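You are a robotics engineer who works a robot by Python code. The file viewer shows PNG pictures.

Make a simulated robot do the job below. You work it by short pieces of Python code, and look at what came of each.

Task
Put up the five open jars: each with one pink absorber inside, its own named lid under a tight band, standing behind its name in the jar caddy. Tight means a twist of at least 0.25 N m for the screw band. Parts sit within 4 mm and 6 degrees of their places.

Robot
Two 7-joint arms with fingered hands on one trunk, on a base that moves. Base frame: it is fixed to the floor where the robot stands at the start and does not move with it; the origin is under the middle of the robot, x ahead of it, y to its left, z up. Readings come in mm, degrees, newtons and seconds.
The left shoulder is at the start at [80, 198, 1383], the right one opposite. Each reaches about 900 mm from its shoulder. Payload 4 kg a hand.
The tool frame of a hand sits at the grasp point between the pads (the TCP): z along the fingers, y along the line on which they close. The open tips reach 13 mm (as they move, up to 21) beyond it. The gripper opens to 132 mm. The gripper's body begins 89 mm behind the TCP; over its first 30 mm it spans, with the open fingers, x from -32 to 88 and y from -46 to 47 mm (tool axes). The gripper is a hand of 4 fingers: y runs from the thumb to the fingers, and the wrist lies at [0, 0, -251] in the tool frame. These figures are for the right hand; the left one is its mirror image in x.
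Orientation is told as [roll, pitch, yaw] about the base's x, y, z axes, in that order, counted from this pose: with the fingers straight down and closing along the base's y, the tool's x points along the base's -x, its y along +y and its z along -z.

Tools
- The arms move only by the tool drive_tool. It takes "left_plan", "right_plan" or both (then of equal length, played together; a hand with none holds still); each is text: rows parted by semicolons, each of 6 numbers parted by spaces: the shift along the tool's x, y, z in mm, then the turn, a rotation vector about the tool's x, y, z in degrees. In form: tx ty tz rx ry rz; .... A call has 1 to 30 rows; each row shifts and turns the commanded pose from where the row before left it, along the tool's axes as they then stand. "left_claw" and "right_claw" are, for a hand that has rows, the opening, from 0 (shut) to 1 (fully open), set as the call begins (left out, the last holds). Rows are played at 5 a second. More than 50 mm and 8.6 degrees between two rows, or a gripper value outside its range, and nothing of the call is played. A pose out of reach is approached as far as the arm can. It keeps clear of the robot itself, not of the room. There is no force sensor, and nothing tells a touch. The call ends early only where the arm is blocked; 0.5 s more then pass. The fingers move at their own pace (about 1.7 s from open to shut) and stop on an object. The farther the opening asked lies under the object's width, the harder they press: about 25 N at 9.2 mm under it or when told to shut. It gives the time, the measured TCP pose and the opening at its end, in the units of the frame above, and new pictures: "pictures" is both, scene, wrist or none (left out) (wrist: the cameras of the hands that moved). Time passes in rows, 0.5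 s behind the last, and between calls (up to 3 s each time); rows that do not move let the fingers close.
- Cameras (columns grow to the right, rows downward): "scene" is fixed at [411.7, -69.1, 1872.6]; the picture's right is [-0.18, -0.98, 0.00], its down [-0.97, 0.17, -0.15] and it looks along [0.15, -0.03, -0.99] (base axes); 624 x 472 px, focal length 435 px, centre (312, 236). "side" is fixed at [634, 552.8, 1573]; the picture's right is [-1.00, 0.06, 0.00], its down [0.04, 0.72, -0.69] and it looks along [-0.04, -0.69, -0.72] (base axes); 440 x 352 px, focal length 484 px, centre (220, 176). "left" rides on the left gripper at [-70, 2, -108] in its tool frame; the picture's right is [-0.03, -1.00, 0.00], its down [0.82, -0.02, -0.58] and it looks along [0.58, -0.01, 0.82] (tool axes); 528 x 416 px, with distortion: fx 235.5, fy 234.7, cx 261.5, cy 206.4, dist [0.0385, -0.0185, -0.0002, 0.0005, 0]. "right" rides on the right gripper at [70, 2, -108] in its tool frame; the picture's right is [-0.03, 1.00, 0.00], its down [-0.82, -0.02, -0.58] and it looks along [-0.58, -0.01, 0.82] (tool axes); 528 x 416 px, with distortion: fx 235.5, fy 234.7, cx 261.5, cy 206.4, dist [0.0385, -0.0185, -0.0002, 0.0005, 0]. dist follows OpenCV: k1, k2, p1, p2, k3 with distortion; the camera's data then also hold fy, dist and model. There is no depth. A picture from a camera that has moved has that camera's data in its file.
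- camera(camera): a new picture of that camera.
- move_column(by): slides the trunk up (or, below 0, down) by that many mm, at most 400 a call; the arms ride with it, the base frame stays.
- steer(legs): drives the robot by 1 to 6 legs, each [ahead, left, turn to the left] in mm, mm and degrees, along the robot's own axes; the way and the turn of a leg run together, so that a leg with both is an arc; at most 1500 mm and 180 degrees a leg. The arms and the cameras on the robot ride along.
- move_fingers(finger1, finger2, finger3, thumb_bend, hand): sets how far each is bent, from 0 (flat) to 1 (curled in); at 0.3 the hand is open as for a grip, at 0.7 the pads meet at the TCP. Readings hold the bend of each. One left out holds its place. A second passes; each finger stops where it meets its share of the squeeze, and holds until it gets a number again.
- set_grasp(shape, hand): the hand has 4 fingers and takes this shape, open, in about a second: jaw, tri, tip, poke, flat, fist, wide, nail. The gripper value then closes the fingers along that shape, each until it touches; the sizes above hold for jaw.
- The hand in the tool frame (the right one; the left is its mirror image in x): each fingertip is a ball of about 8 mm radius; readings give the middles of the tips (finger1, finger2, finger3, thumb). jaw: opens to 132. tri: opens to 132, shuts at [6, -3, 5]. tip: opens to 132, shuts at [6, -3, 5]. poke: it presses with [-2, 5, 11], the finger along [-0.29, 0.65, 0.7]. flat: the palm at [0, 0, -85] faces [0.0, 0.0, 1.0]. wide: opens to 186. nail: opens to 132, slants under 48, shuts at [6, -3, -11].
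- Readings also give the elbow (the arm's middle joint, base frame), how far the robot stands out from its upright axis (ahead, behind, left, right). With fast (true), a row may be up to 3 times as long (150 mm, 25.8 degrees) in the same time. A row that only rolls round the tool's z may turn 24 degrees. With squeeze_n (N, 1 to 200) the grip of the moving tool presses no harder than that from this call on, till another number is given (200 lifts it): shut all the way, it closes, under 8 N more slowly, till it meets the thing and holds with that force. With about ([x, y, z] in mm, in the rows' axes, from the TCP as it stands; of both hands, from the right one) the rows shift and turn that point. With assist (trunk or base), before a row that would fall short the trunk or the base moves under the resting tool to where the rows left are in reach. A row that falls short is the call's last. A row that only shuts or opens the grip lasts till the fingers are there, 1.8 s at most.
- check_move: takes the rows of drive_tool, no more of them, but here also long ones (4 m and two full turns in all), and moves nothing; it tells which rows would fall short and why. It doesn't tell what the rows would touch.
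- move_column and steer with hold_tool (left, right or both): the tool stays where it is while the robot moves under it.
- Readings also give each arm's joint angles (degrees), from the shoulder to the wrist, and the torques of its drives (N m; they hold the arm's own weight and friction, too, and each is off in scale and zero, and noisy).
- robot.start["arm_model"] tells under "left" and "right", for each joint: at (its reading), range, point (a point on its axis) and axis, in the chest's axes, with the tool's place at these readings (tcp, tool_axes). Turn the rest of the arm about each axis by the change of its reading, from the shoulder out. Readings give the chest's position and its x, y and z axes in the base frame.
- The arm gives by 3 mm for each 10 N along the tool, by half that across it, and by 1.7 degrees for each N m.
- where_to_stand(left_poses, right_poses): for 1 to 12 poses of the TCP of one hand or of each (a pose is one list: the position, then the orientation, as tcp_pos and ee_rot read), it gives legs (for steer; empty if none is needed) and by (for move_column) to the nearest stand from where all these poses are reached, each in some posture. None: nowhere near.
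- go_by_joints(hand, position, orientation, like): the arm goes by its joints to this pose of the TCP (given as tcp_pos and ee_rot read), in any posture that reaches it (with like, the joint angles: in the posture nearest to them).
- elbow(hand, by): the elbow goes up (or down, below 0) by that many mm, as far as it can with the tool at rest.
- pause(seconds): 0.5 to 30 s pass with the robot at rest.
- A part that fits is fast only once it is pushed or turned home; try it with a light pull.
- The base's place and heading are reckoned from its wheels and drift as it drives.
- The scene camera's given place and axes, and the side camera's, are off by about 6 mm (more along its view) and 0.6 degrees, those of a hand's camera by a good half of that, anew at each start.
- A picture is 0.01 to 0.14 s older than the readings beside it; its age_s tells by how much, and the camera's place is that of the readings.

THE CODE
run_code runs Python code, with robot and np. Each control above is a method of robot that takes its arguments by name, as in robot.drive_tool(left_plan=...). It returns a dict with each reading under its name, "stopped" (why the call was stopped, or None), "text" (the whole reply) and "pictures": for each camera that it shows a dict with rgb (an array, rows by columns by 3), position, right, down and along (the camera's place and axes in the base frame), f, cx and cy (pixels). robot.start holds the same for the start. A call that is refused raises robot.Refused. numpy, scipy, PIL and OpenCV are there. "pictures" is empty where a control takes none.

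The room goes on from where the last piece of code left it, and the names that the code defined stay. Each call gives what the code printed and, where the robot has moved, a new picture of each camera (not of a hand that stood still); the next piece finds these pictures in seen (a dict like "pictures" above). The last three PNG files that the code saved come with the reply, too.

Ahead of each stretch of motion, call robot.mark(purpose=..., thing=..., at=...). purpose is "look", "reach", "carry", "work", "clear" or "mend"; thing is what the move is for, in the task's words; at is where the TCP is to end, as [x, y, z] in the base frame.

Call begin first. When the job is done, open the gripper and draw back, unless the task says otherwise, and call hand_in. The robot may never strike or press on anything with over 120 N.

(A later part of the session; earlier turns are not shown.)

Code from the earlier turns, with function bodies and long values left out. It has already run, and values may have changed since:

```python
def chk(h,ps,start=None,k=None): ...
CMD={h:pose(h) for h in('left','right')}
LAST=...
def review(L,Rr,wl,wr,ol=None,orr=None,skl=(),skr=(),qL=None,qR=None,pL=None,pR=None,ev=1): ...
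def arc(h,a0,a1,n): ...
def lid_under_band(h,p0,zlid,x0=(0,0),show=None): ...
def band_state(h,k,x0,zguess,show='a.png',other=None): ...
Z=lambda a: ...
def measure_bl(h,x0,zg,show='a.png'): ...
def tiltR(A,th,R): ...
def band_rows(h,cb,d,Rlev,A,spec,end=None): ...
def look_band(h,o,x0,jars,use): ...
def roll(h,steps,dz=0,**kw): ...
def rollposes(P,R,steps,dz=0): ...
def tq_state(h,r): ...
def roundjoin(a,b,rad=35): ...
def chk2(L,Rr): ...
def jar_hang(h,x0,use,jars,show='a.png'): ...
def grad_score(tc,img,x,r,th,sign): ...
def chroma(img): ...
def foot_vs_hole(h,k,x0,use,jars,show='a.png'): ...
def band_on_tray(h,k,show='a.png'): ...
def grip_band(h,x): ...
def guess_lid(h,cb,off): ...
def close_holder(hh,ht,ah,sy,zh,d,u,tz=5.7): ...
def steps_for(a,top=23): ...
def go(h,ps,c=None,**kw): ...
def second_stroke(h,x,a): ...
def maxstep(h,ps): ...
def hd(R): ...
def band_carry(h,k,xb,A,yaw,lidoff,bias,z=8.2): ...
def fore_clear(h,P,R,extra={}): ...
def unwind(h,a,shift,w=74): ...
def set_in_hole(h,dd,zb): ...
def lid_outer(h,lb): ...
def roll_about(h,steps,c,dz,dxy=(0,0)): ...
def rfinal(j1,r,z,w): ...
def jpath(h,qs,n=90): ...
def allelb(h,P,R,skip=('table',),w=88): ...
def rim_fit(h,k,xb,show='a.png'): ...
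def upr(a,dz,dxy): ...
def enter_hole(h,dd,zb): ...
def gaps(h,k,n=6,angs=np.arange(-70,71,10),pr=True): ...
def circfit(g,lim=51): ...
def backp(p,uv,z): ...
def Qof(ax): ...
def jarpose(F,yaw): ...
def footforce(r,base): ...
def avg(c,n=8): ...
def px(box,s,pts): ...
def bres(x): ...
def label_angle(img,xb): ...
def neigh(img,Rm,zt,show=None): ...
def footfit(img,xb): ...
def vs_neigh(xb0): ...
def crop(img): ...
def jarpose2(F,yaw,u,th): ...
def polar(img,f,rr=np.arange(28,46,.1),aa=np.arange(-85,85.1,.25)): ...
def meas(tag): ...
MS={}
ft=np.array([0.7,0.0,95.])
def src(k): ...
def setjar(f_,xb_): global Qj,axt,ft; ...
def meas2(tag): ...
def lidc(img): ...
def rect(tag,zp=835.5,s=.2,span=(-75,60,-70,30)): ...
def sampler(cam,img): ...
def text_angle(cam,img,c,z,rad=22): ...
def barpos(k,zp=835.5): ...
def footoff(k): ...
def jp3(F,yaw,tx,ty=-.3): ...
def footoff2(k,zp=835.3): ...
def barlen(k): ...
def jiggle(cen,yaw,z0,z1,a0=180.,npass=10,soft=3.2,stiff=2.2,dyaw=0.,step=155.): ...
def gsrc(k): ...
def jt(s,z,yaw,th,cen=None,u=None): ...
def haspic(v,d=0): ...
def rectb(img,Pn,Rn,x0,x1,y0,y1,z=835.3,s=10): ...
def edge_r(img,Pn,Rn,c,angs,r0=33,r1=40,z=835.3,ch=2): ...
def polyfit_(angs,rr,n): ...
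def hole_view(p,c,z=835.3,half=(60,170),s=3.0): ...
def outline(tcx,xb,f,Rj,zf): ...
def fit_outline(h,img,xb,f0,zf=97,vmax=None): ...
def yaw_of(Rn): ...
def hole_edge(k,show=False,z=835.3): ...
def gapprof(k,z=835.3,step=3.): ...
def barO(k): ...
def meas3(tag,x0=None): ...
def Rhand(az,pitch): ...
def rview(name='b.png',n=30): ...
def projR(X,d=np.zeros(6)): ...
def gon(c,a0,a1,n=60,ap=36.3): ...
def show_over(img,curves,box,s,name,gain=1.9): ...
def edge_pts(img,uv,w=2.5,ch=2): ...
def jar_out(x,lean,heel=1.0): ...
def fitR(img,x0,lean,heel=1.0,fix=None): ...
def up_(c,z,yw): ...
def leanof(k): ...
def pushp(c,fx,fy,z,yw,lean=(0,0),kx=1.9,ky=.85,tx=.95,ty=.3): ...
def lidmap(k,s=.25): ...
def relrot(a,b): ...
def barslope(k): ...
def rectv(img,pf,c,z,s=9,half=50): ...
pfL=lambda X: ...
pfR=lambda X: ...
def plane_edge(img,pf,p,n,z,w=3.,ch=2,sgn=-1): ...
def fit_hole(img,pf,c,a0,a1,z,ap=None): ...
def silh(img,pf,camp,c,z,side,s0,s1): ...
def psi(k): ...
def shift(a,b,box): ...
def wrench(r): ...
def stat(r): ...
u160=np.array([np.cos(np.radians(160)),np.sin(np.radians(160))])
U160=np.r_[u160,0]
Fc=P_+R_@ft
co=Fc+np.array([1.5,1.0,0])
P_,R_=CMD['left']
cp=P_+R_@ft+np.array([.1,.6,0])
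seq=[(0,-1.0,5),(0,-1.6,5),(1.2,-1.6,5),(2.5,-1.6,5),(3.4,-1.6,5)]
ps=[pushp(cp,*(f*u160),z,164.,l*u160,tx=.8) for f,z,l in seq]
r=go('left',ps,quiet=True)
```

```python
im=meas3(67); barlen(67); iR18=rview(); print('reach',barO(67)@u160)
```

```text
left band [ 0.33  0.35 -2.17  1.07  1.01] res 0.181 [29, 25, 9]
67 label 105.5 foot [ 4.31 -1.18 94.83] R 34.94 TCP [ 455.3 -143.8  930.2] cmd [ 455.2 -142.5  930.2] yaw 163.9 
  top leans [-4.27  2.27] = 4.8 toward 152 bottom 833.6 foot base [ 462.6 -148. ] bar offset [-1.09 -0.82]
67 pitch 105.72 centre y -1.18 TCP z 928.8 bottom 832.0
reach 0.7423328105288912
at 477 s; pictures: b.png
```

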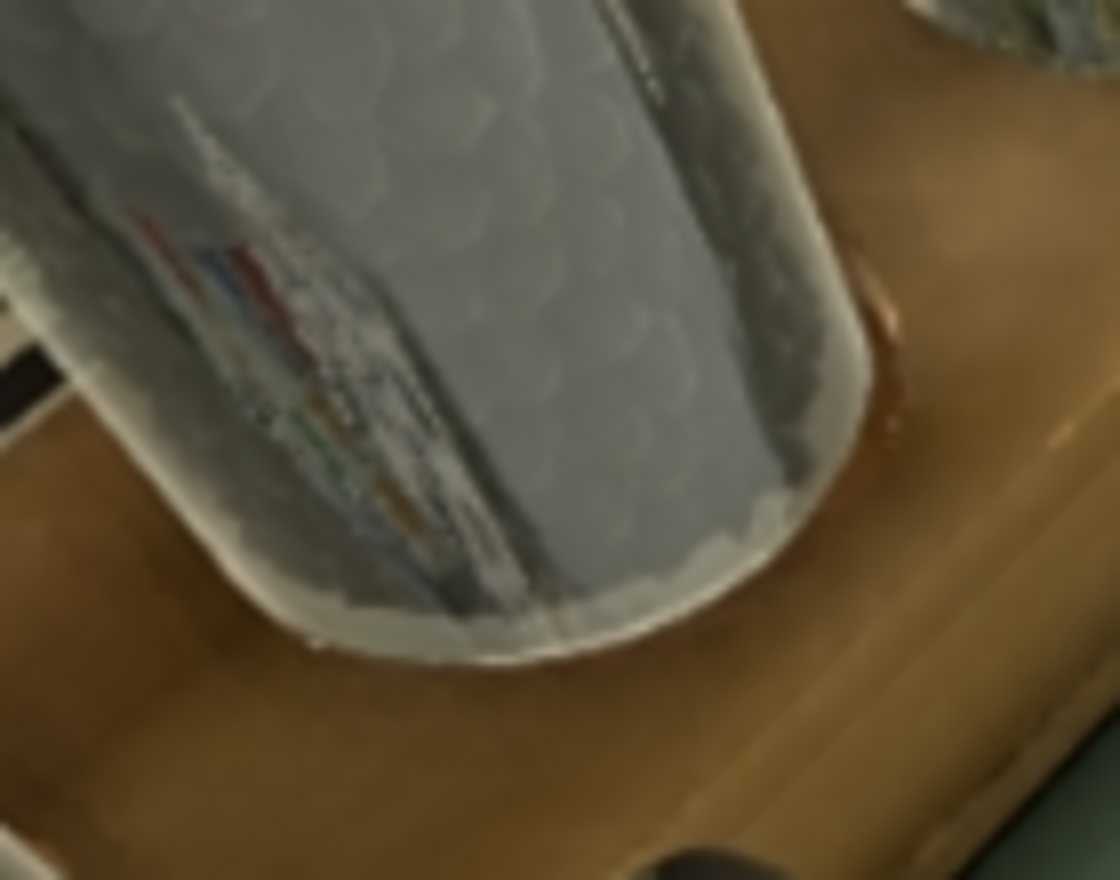

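```python
v70=np.array([np.cos(np.radians(70)),np.sin(np.radians(70)),0]); cq=cp+1.7*v70
seq=[(.3,2.2,-1.6),(1,1.0,-1.6),(1.3,.8,-1.7),(1.1,1.8,-1.9),(1,2.8,-2.1)]
ps=[pushp(cp+(cq-cp)*a,*(f*u160),z,164.,5*u160,tx=.8) for a,f,z in seq]
r=go('left',ps,quiet=True); w,ez,t7=stat(r)
```

```text
t 478.7 F [ 2.9 -1.3  1.5] Mz 0.01 z 931.3 ez 1.6 twist -0.01 yaw 164.0
at 479 s; pictures: scene, side
```

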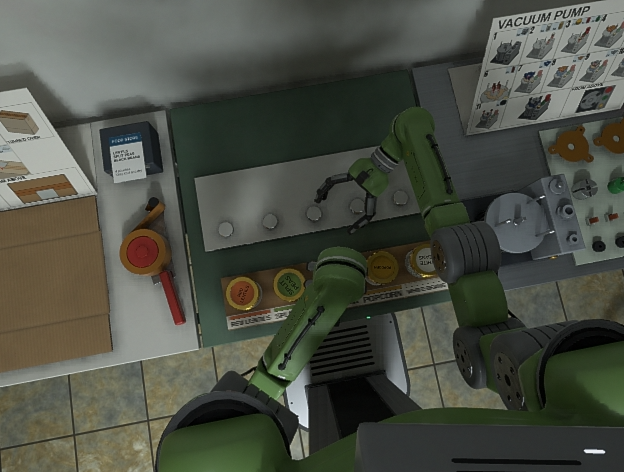

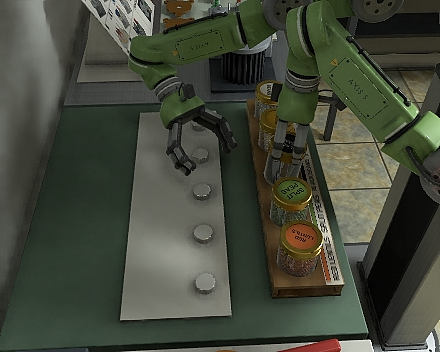

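```python
im=meas3(68); barlen(68); iR19=rview(); print('reach',barO(68)@u160)
```

```text
left band [ 0.35  0.34 -2.08  0.99  0.86] res 0.188 [29, 25, 10]
68 label 105.5 foot [ 3.97 -1.02 94.92] R 34.86 TCP [ 457.5 -141.9  929.6] cmd [ 456.1 -141.   929.7] yaw 163.9 
  top leans [-4.37  2.23] = 4.9 toward 153 bottom 833.0 foot base [ 465.  -146.1] bar offset [0.6  0.47]
68 pitch 105.39 centre y 0.27 TCP z 928.8 bottom 831.9
reach -0.4003660591889632
at 479 s; pictures: b.png
```

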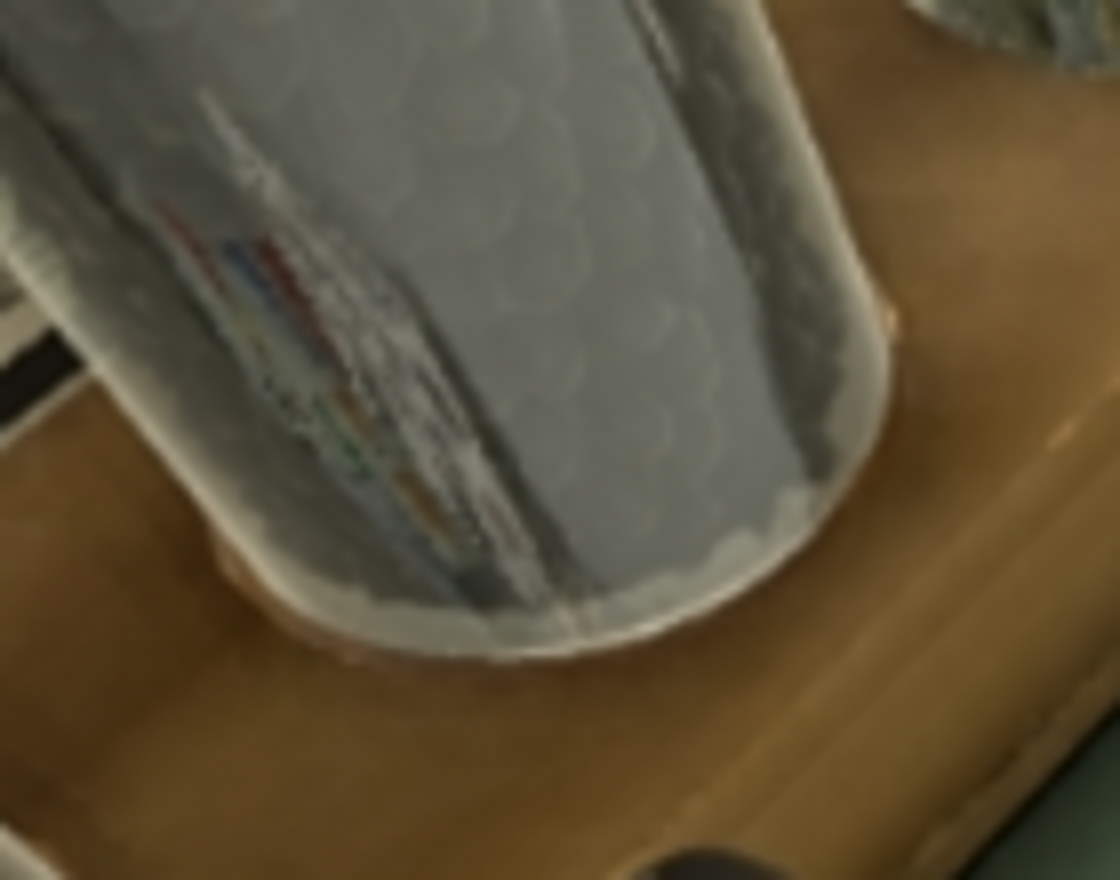

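```python
u130=np.array([np.cos(np.radians(130)),np.sin(np.radians(130))])
cr=cp+1.1*v70+np.array([-.25,0,0])
def udir(a): return np.array([np.cos(np.radians(a)),np.sin(np.radians(a))])
seq=[(152,2.6,-2.2,5.8),(143,2.6,-2.8,7),(135,2.6,-3.8,8.2),(131,2.6,-5,8.9),(130,2.6,-6.2,9)]
ps=[pushp(cr,*(f*udir(a)),z,164.,l*udir(a),tx=.8) for a,f,z,l in seq]
more=[pushp(cr,*(2.6*u130),z,164.,l*u130,tx=.8) for z,l in ((-9,8),(-12,6),(-15,4))]
print(chk('left',ps+more)); review(ps+more,None,58,88,skl=('table',),ev=1)
tipsL=np.array(LAST['left_fingertips'])
for P_,R_ in (ps+more)[2:]:
    T_=P_+tipsL@R_.T; print([(round(float(np.hypot(t[0]-462.9,t[1]+42)-37.3-8),1),round(float(t[2]-908),1)) for t in T_ if t[1]>-140])
```

```text
left 8 1 every row is in reach
every row is in reach
left fingertips at the last pose, as now bent (base frame): [[433.0, -172.0, 913.0], [468.0, -181.0, 914.0], [488.0, -110.0, 910.0], [452.0, -100.0, 909.0]]
0 L [455, -140, 929] [-44, -54, 73, 100, 66, -155, 5] ('cG', 19) | R [615, -185, 866] [0, 3, 69, 2, 99, -138, 18] ('tray', 32) | LR 99
1 L [454, -137, 929] [-43, -53, 70, 103, 66, -153, 2] ('cG', 16) | R [615, -185, 866] [0, 3, 69, 2, 99, -138, 18] ('tray', 32) | LR 100
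2 L [454, -135, 927] [-42, -53, 67, 107, 65, -151, 0] ('cG', 13) | R [615, -185, 866] [0, 3, 69, 2, 99, -138, 18] ('tray', 32) | LR 101
3 L [454, -133, 926] [-41, -53, 65, 108, 65, -150, -2] ('cG', 11) | R [615, -185, 866] [0, 3, 69, 2, 99, -138, 18] ('tray', 32) | LR 101
4 L [454, -133, 925] [-41, -53, 64, 109, 65, -150, -2] ('cG', 10) | R [615, -185, 866] [0, 3, 69, 2, 99, -138, 18] ('tray', 32) | LR 101
5 L [455, -134, 922] [-41, -52, 65, 107, 65, -151, -2] ('cG', 10) | R [615, -185, 866] [0, 3, 69, 2, 99, -138, 18] ('tray', 32) | LR 98
6 L [457, -136, 920] [-41, -52, 68, 102, 67, -153, 1] ('cG', 11) | R [615, -185, 866] [0, 3, 69, 2, 99, -138, 18] ('tray', 32) | LR 94
7 L [460, -139, 917] [-42, -51, 71, 98, 68, -155, 3] ('cG', 11) | R [615, -185, 866] [0, 3, 69, 2, 99, -138, 18] ('tray', 32) | LR 91
[(20.7, 12.5), (10.2, 10.3)]
[(19.4, 10.7), (8.8, 8.3)]
[(19.1, 9.4), (8.5, 7.0)]
[(20.5, 6.9), (9.3, 5.0)]
[(23.4, 4.4), (11.1, 3.6)]
[(26.2, 1.8), (13.0, 2.0)]
at 479 s; pictures: scene, side
```

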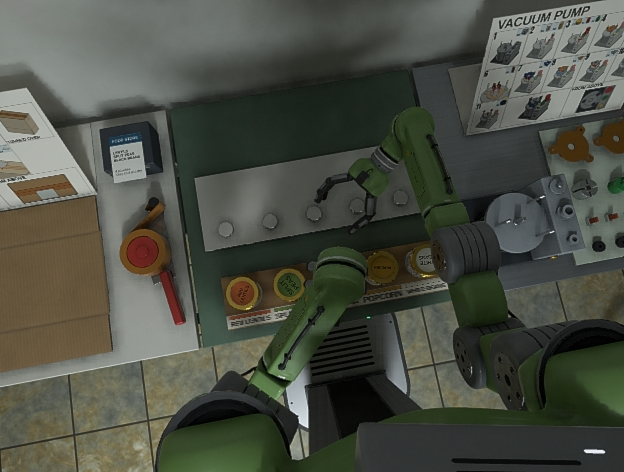

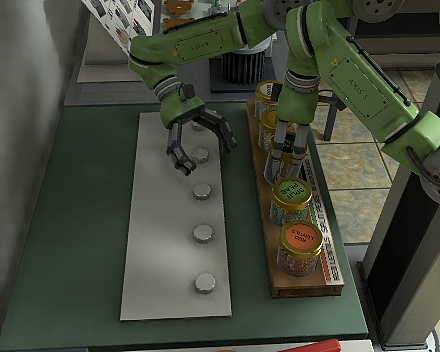

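```python
robot.mark(purpose="work",thing="black beans jar, rear-left edge first into its hole in the jar caddy",at=ps[-1][0].round().tolist())
r=go('left',ps,quiet=True); w,ez,t7=stat(r)
```

```text
t 480.1 F [ 4.  -2.1  4.6] Mz -0.05 z 926.3 ez 1.5 twist 0.04 yaw 164.1
at 480 s; pictures: scene, left, side
```

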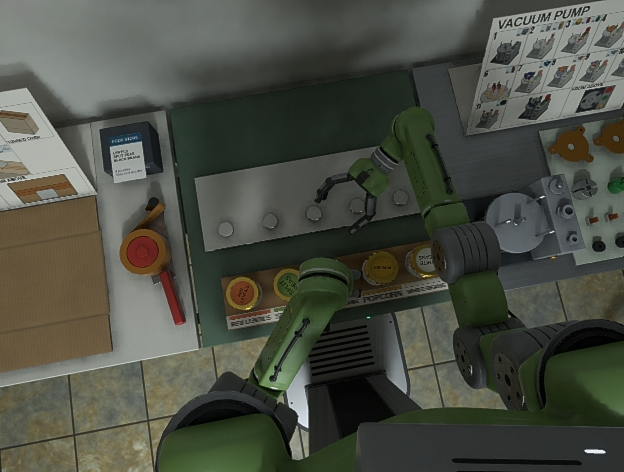

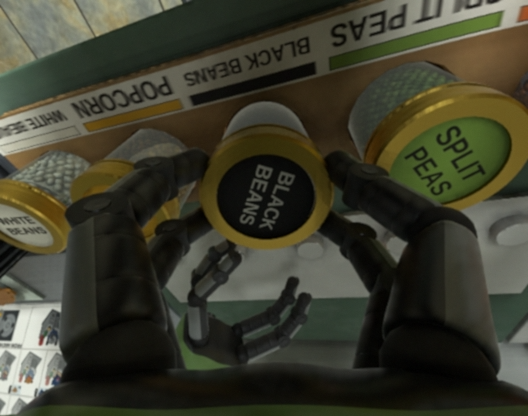

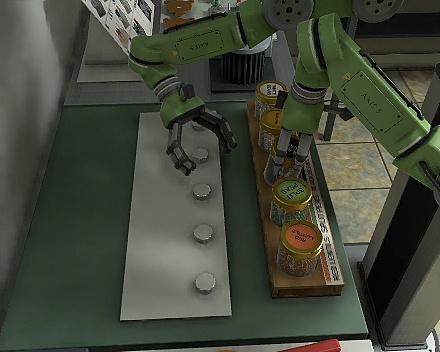

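```python
im=meas3(69); barlen(69); iR20=rview(); print('reach127',barO(69)@udir(127),'across',barO(69)@udir(37))
```

```text
left band [ 0.35  0.39 -2.15  0.95  1.35] res 0.173 [29, 26, 9]
69 label 105.5 foot [ 4.77 -0.79 94.85] R 34.93 TCP [ 454.6 -134.   926. ] cmd [ 454.3 -132.7  924.8] yaw 164.0 
  top leans [-6.54  7.48] = 9.9 toward 131 bottom 830.6 foot base [ 465.7 -146.9] bar offset [ 0.95 -0.13]
69 pitch 105.63 centre y -0.44 TCP z 924.8 bottom 828.0
reach127 -0.6729461061060362 across 0.6823118424743119
at 480 s; pictures: b.png
```

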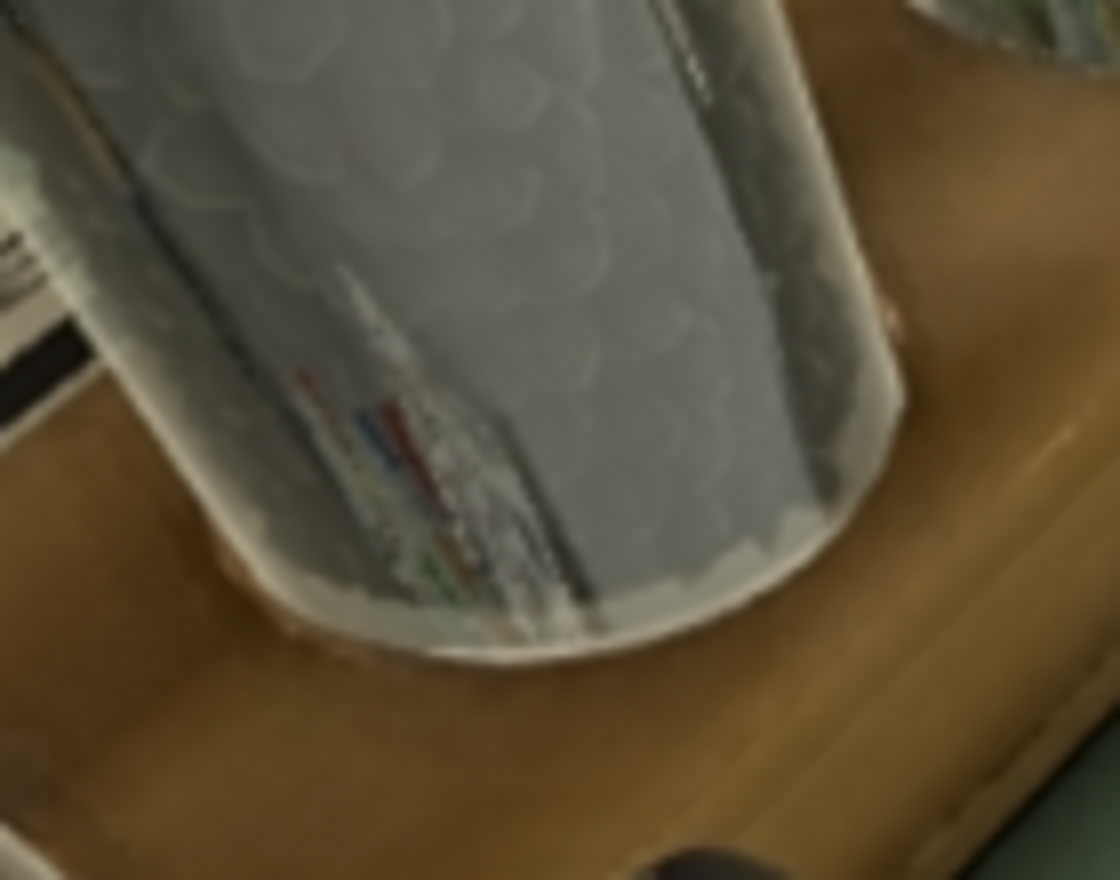

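```python
cs_=cr-0.7*np.r_[udir(37),0]
ps=[pushp(cr+(cs_-cr)*a,*(2.4*u130),z,164.,l*u130,tx=.8) for a,z,l in ((.6,-7.3,8.9),(1,-8.4,8.7),(1,-9.3,8.5))]
r=go('left',ps,quiet=True); w,ez,t7=stat(r)
```

```text
t 480.9 F [ 1.7  0.4 10.8] Mz -0.15 z 924.7 ez 2.9 twist 0.15 yaw 164.1
at 481 s; pictures: scene, side
```

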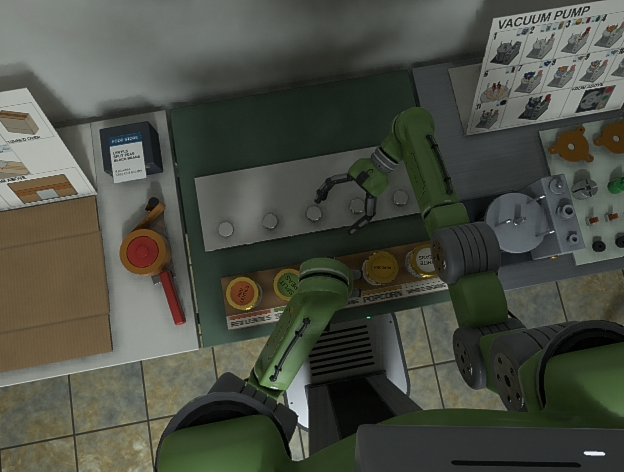

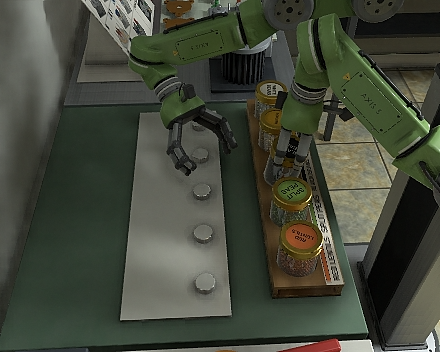

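```python
im=meas3(70); barlen(70); iR21=rview(); print('reach127',barO(70)@udir(127),'across',barO(70)@udir(37))
```

```text
left band [ 0.35  0.36 -2.33  0.92  1.07] res 0.163 [29, 26, 9]
70 label 105.5 foot [ 4.28 -0.87 94.67] R 34.84 TCP [ 455.  -134.4  925. ] cmd [ 454.4 -133.8  921.8] yaw 164.0 
  top leans [-6.27  7.25] = 9.6 toward 131 bottom 829.7 foot base [ 465.7 -146.8] bar offset [ 0.96 -0.14]
70 pitch 105.58 centre y -0.43 TCP z 924.0 bottom 827.3
reach127 -0.6891836367250977 across 0.6845440079173518
at 481 s; pictures: b.png
```

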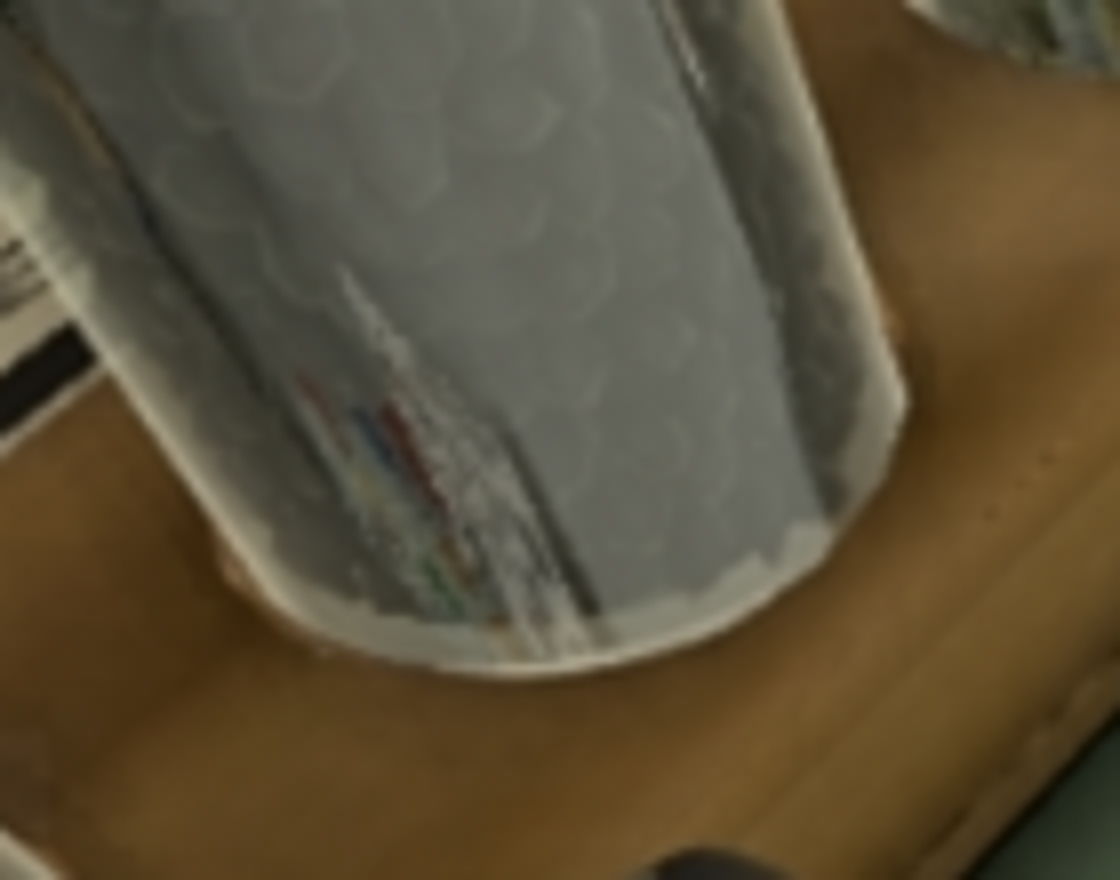

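```python
u127=udir(127); ct=cp+0.3*v70
seq=[(0,-6,164.0,8.3),(.3,-2.6,164.2,7.6),(.7,-.4,164.5,6.2),(1,.8,164.8,4.7),(1,1.3,165.0,3.4),(1,1.2,165.0,2.6)]
ps=[pushp(cs_+(ct-cs_)*a,*(2.6*u127),z,yw,l*u127,tx=.9) for a,z,yw,l in seq]
robot.mark(purpose="work",thing="black beans jar, stood up in its hole in the jar caddy",at=ps[-1][0].round().tolist())
r=go('left',ps,quiet=True); w,ez,t7=stat(r)
```

```text
t 482.4 F [ 2.8 -2.  -1.6] Mz -0.05 z 932.6 ez -0.5 twist 0.05 yaw 165.2
at 482 s; pictures: scene, left, side
```

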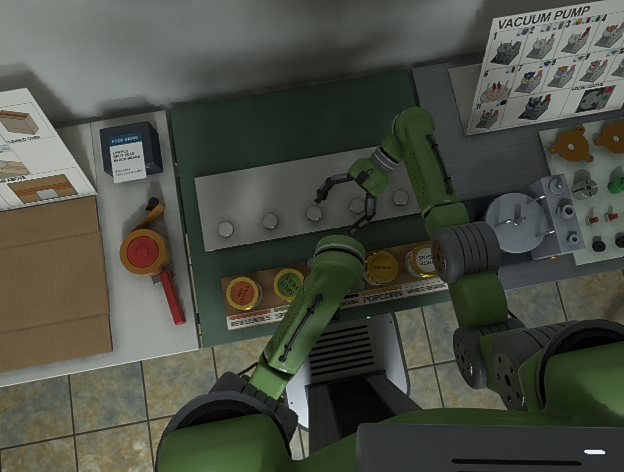

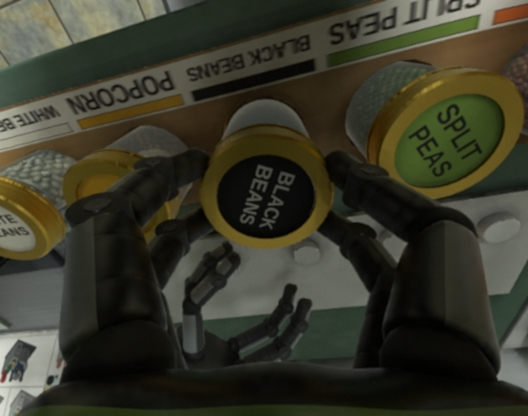

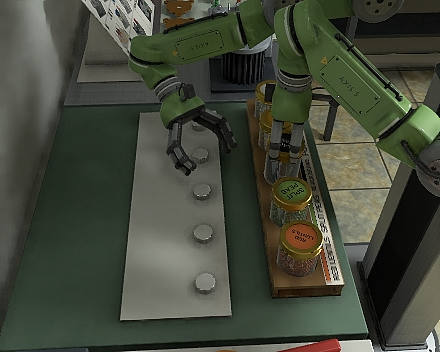

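```python
im=meas3(71); barlen(71); iR22=rview(); print('reach127',barO(71)@udir(127),'across',barO(71)@udir(37),'jar yaw',psi(71))
```

```text
left band [ 0.55  0.38 -1.68  0.99  0.78] res 0.159 [30, 26, 12]
71 label 105.5 foot [ 3.15 -0.82 95.32] R 34.88 TCP [ 461.8 -142.8  931.4] cmd [ 461.6 -141.5  933.1] yaw 165.0 
  top leans [-0.89  2.02] = 2.2 toward 114 bottom 834.1 foot base [ 463.7 -146.7] bar offset [0.56 0.35]
71 pitch 105.24 centre y 0.23 TCP z 930.9 bottom 833.6
reach127 -0.057541600692445835 across 0.6554665448341184 jar yaw 169.46
at 482 s; pictures: b.png
```

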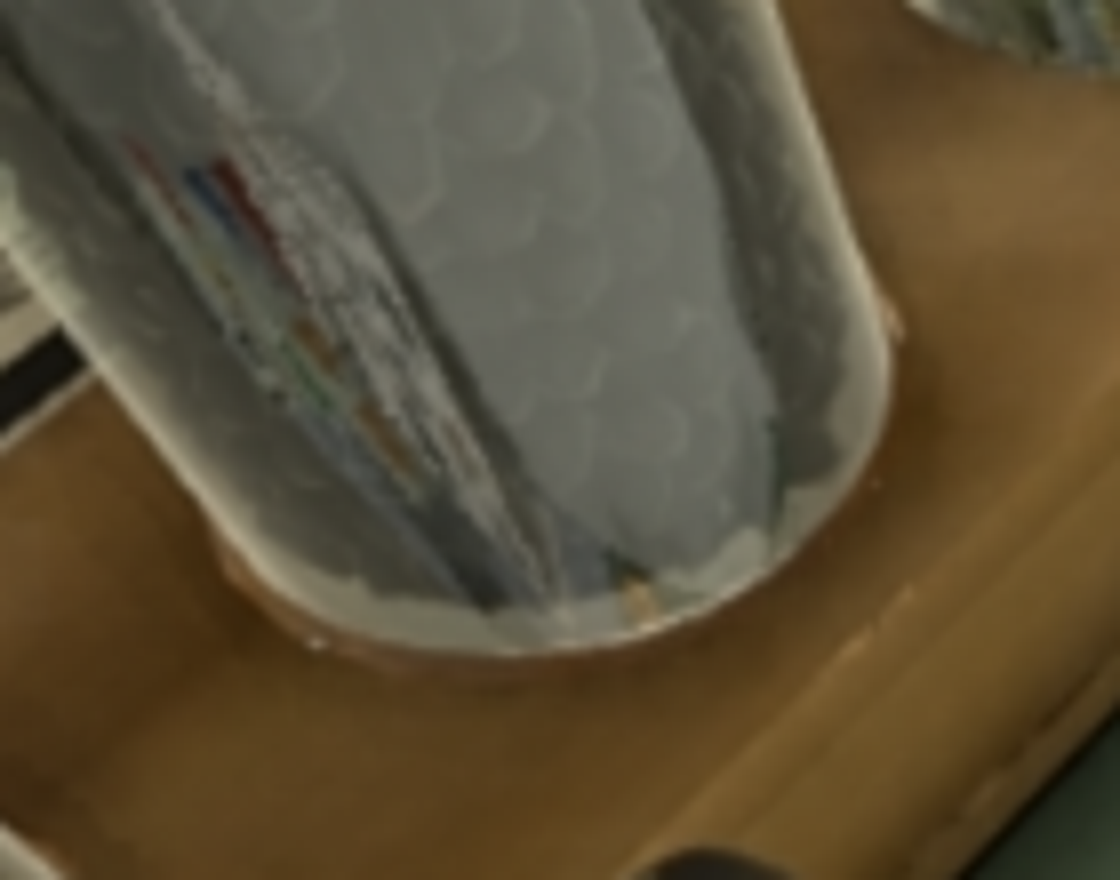

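```python
from PIL import Image
a=robot.camera(camera='scene')['pictures']['scene']['rgb']; b=robot.camera(camera='side')['pictures']['side']['rgb']
Image.fromarray(a).resize((1248,944),Image.BICUBIC).save('a.png')
Image.fromarray(b).resize((1100,880),Image.BICUBIC).save('c.png')
i_=rview('b.png')
```

```text
at 482 s; pictures: a.png, c.png, b.png
```

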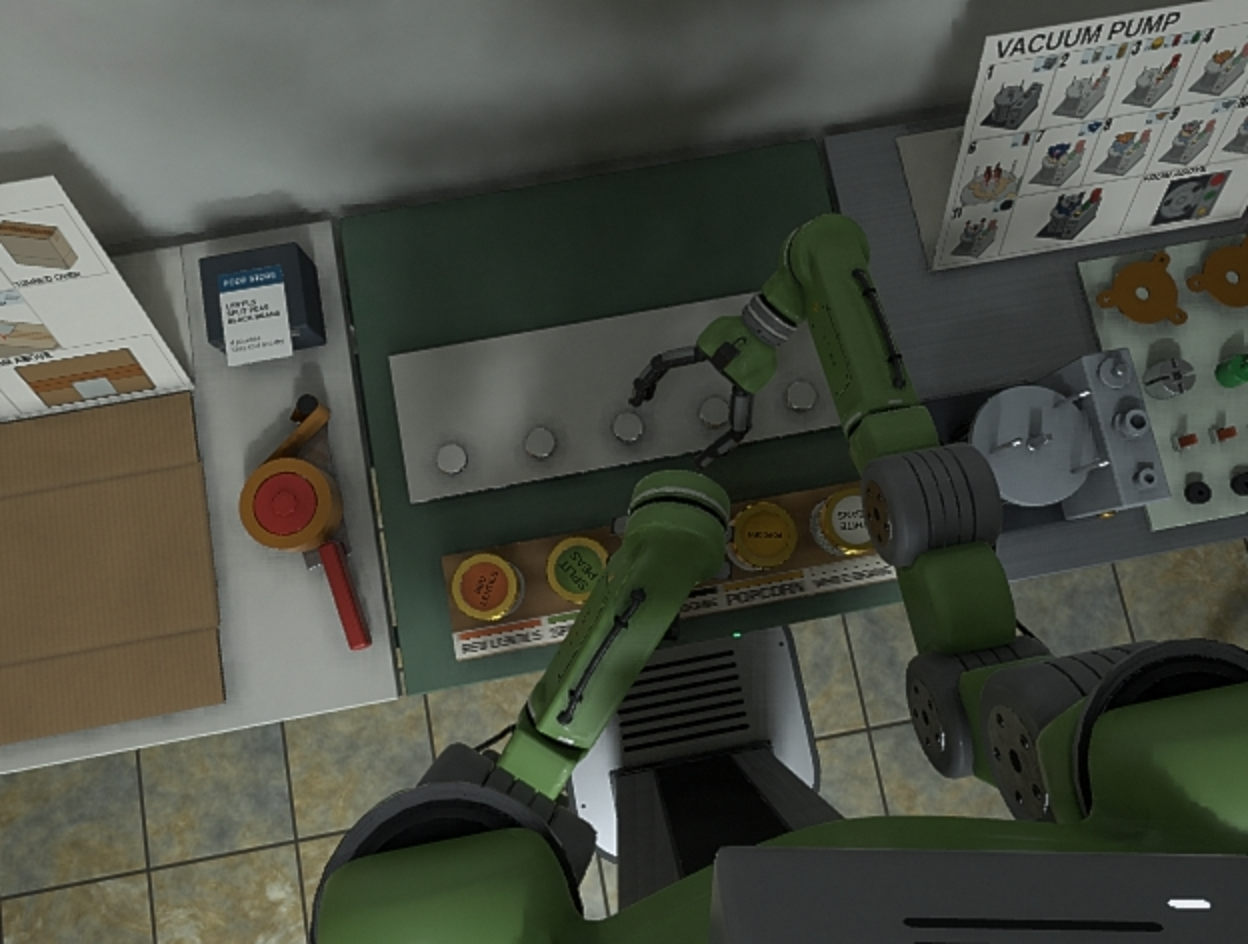

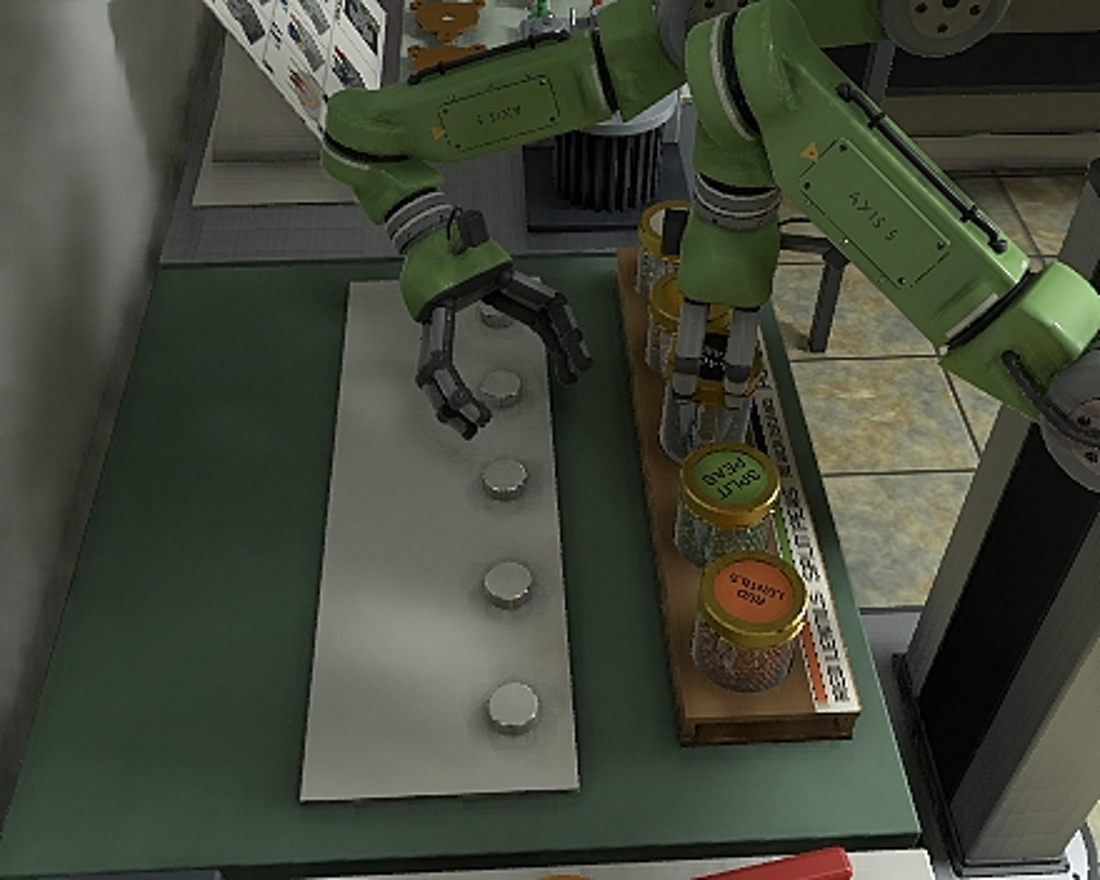

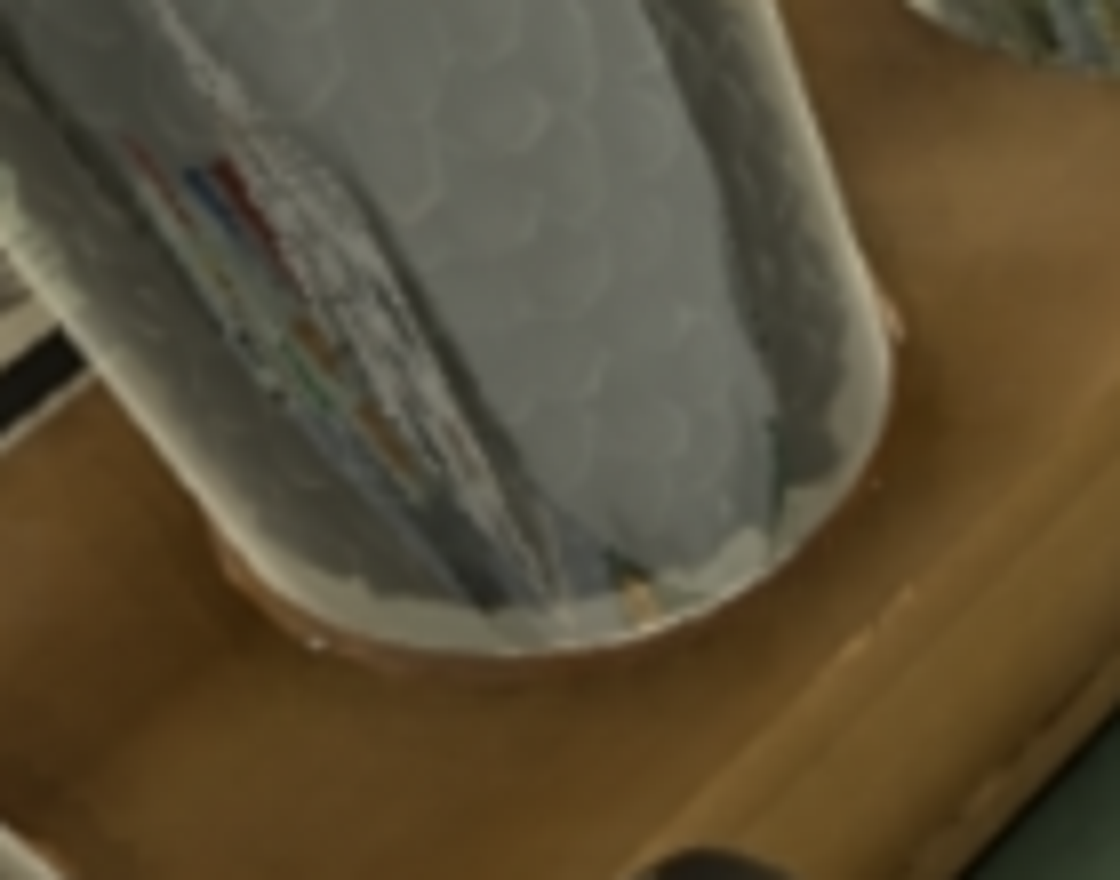

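```python
robot.mark(purpose='carry',thing='black beans jar into its place in the jar caddy',at=[463,-146,908])
c2=ct+np.r_[.5*udir(217),0]
ps=[pushp(c2,*(2.4*u127),-1.5,165.0,1.6*u127,tx=.9),
    pushp(c2,*(1.8*u127),-5,165.0,.4*u127,tx=.9),
    pushp(c2,*(1.0*u127),-10,165.0,0*u127,tx=.9),
    pushp(c2,*(.5*u127),-16,165.0,0*u127,tx=.9)]
r=go('left',ps,quiet=True); stat(r); print(r['stopped'],r['left_opening'] if 'left_opening' in r else [k for k in r if 'left' in k])
```

```text
t 483.7 F [-2.4  4.7 30. ] Mz -0.09 z 928.8 ez 12.9 twist 0.1 yaw 165.0
None ['left_tcp_pos', 'left_ee_rot', 'left_grip_width', 'left_shape', 'left_bend', 'left_fingertips', 'left_joint angles', 'left_joint torques', 'left_elbow', "left joints allow a turn about the tool's z of", 'trunk travel left (down, up)']
at 484 s; pictures: scene, left, side
```

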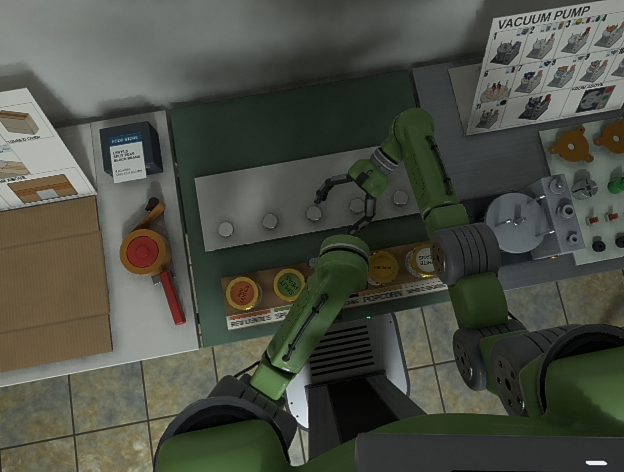

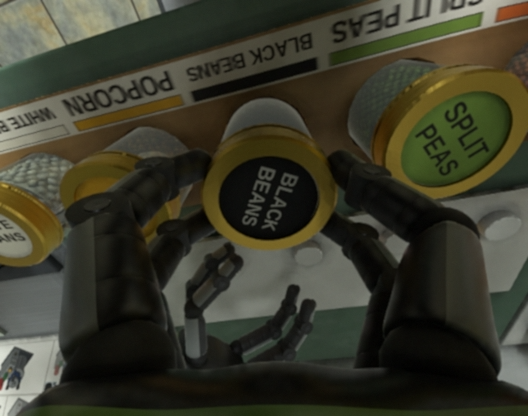

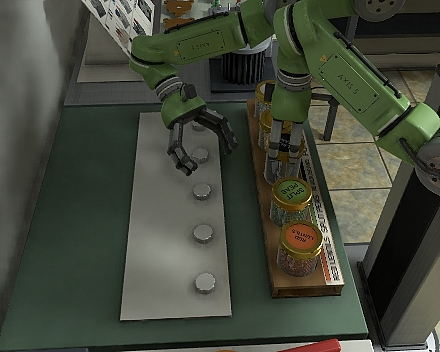

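```python
img=meas3(72); barlen(72); print('psi',psi(72), MS[72][0].round(2)); i_=rview('b.png')
```

```text
left band [ 0.17 -1.03 -3.75  0.41 -0.26] res 0.172 [29, 25, 12]
72 label 105.5 foot [ 1.77 -1.19 93.25] R 34.99 TCP [ 462.9 -144.9  929.2] cmd [ 464.4 -145.8  915.9] yaw 164.9 
  top leans [-0.37  1.44] = 1.5 toward 104 bottom 834.0 foot base [ 464.  -146.3] bar offset [-0.33  0.05]
72 pitch 105.66 centre y -0.28 TCP z 928.0 bottom 832.7
psi 169.24 [ 0.17 -1.03 -3.75  0.41 -0.26]
at 484 s; pictures: b.png
```

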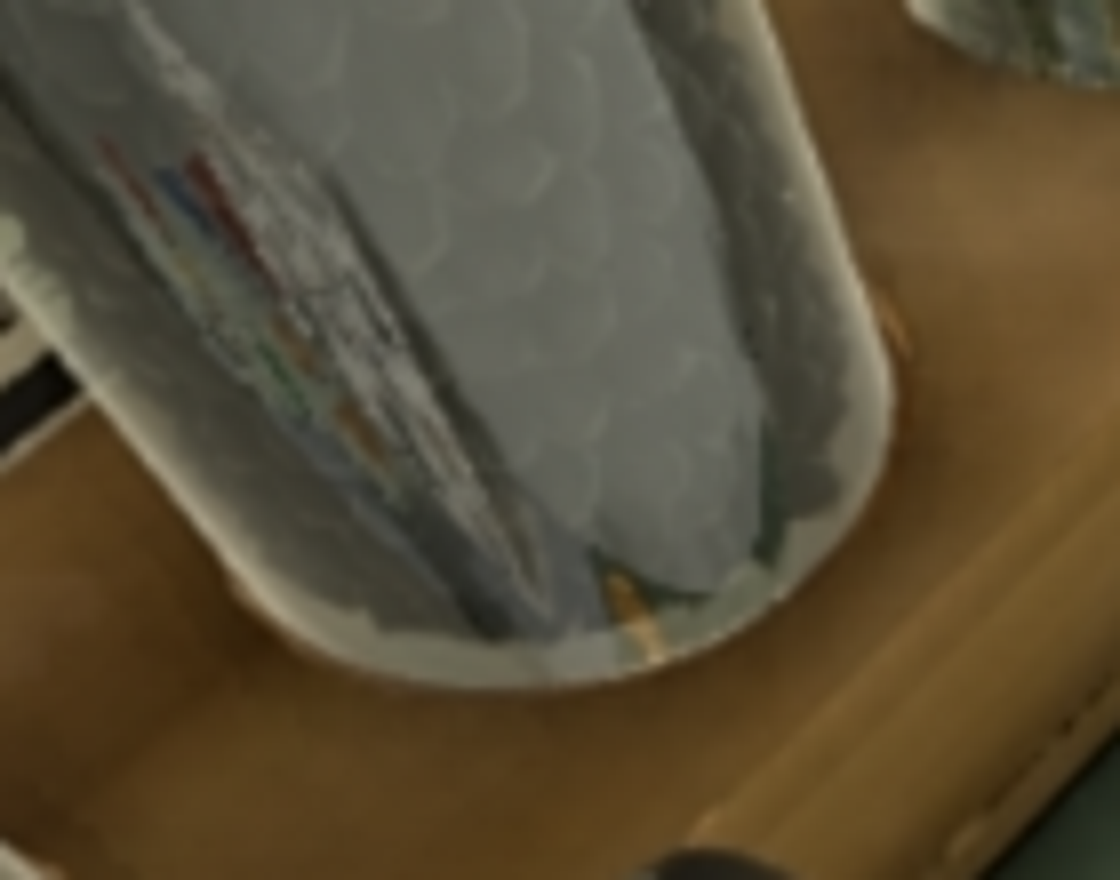

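```python
robot.mark(purpose='work',thing='press the black beans jar home in the jar caddy',at=[463,-146,908])
ps=[pushp(c2,*(1.5*u127),-19,164.2,-.8*u127,tx=.9),
    pushp(c2,*(1.5*u127),-22,163.6,-1.4*u127,tx=.9),
    pushp(c2,*(1.0*u127),-24,165.2,-1.4*u127,tx=.9),
    pushp(c2,*(1.0*u127),-25,166.4,-1.4*u127,tx=.9),
    pushp(c2,*(.5*u127),-25,165.2,-1.0*u127,tx=.9)]
r=go('left',ps,quiet=True); stat(r); print(r['stopped'],r['left_grip_width'])
```

```text
t 485.0 F [-7.8  8.9 47.9] Mz -0.15 z 927.4 ez 20.5 twist 0.15 yaw 165.0
None 59.3
at 485 s; pictures: scene, side
```

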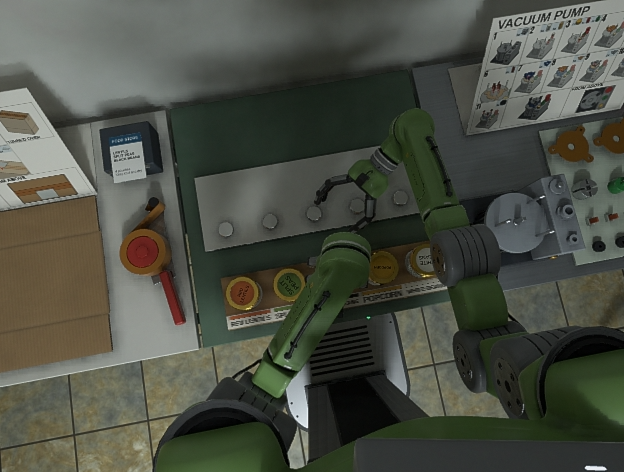

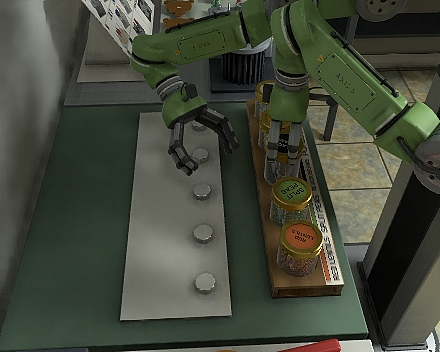

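```python
img=meas3(73); barlen(73); print('psi',psi(73), MS[73][0].round(2)); i_=rview('b.png')
```

```text
left band [-0.65 -2.96 -6.46 -1.46 -0.8 ] res 0.138 [26, 25, 13]
73 label 106.0 foot [ 0.64 -0.15 90.54] R 34.95 TCP [ 465.3 -145.3  925.5] cmd [ 465.4 -147.1  906.9] yaw 165.0 
  top leans [0.58 2.2 ] = 2.3 toward 75 bottom 832.9 foot base [ 464.5 -146. ] bar offset [-0.16 -0.32]
73 pitch 104.97 centre y -0.31 TCP z 925.5 bottom 833.0
psi 168.98 [-0.65 -2.96 -6.46 -1.46 -0.8 ]
at 485 s; pictures: b.png
```

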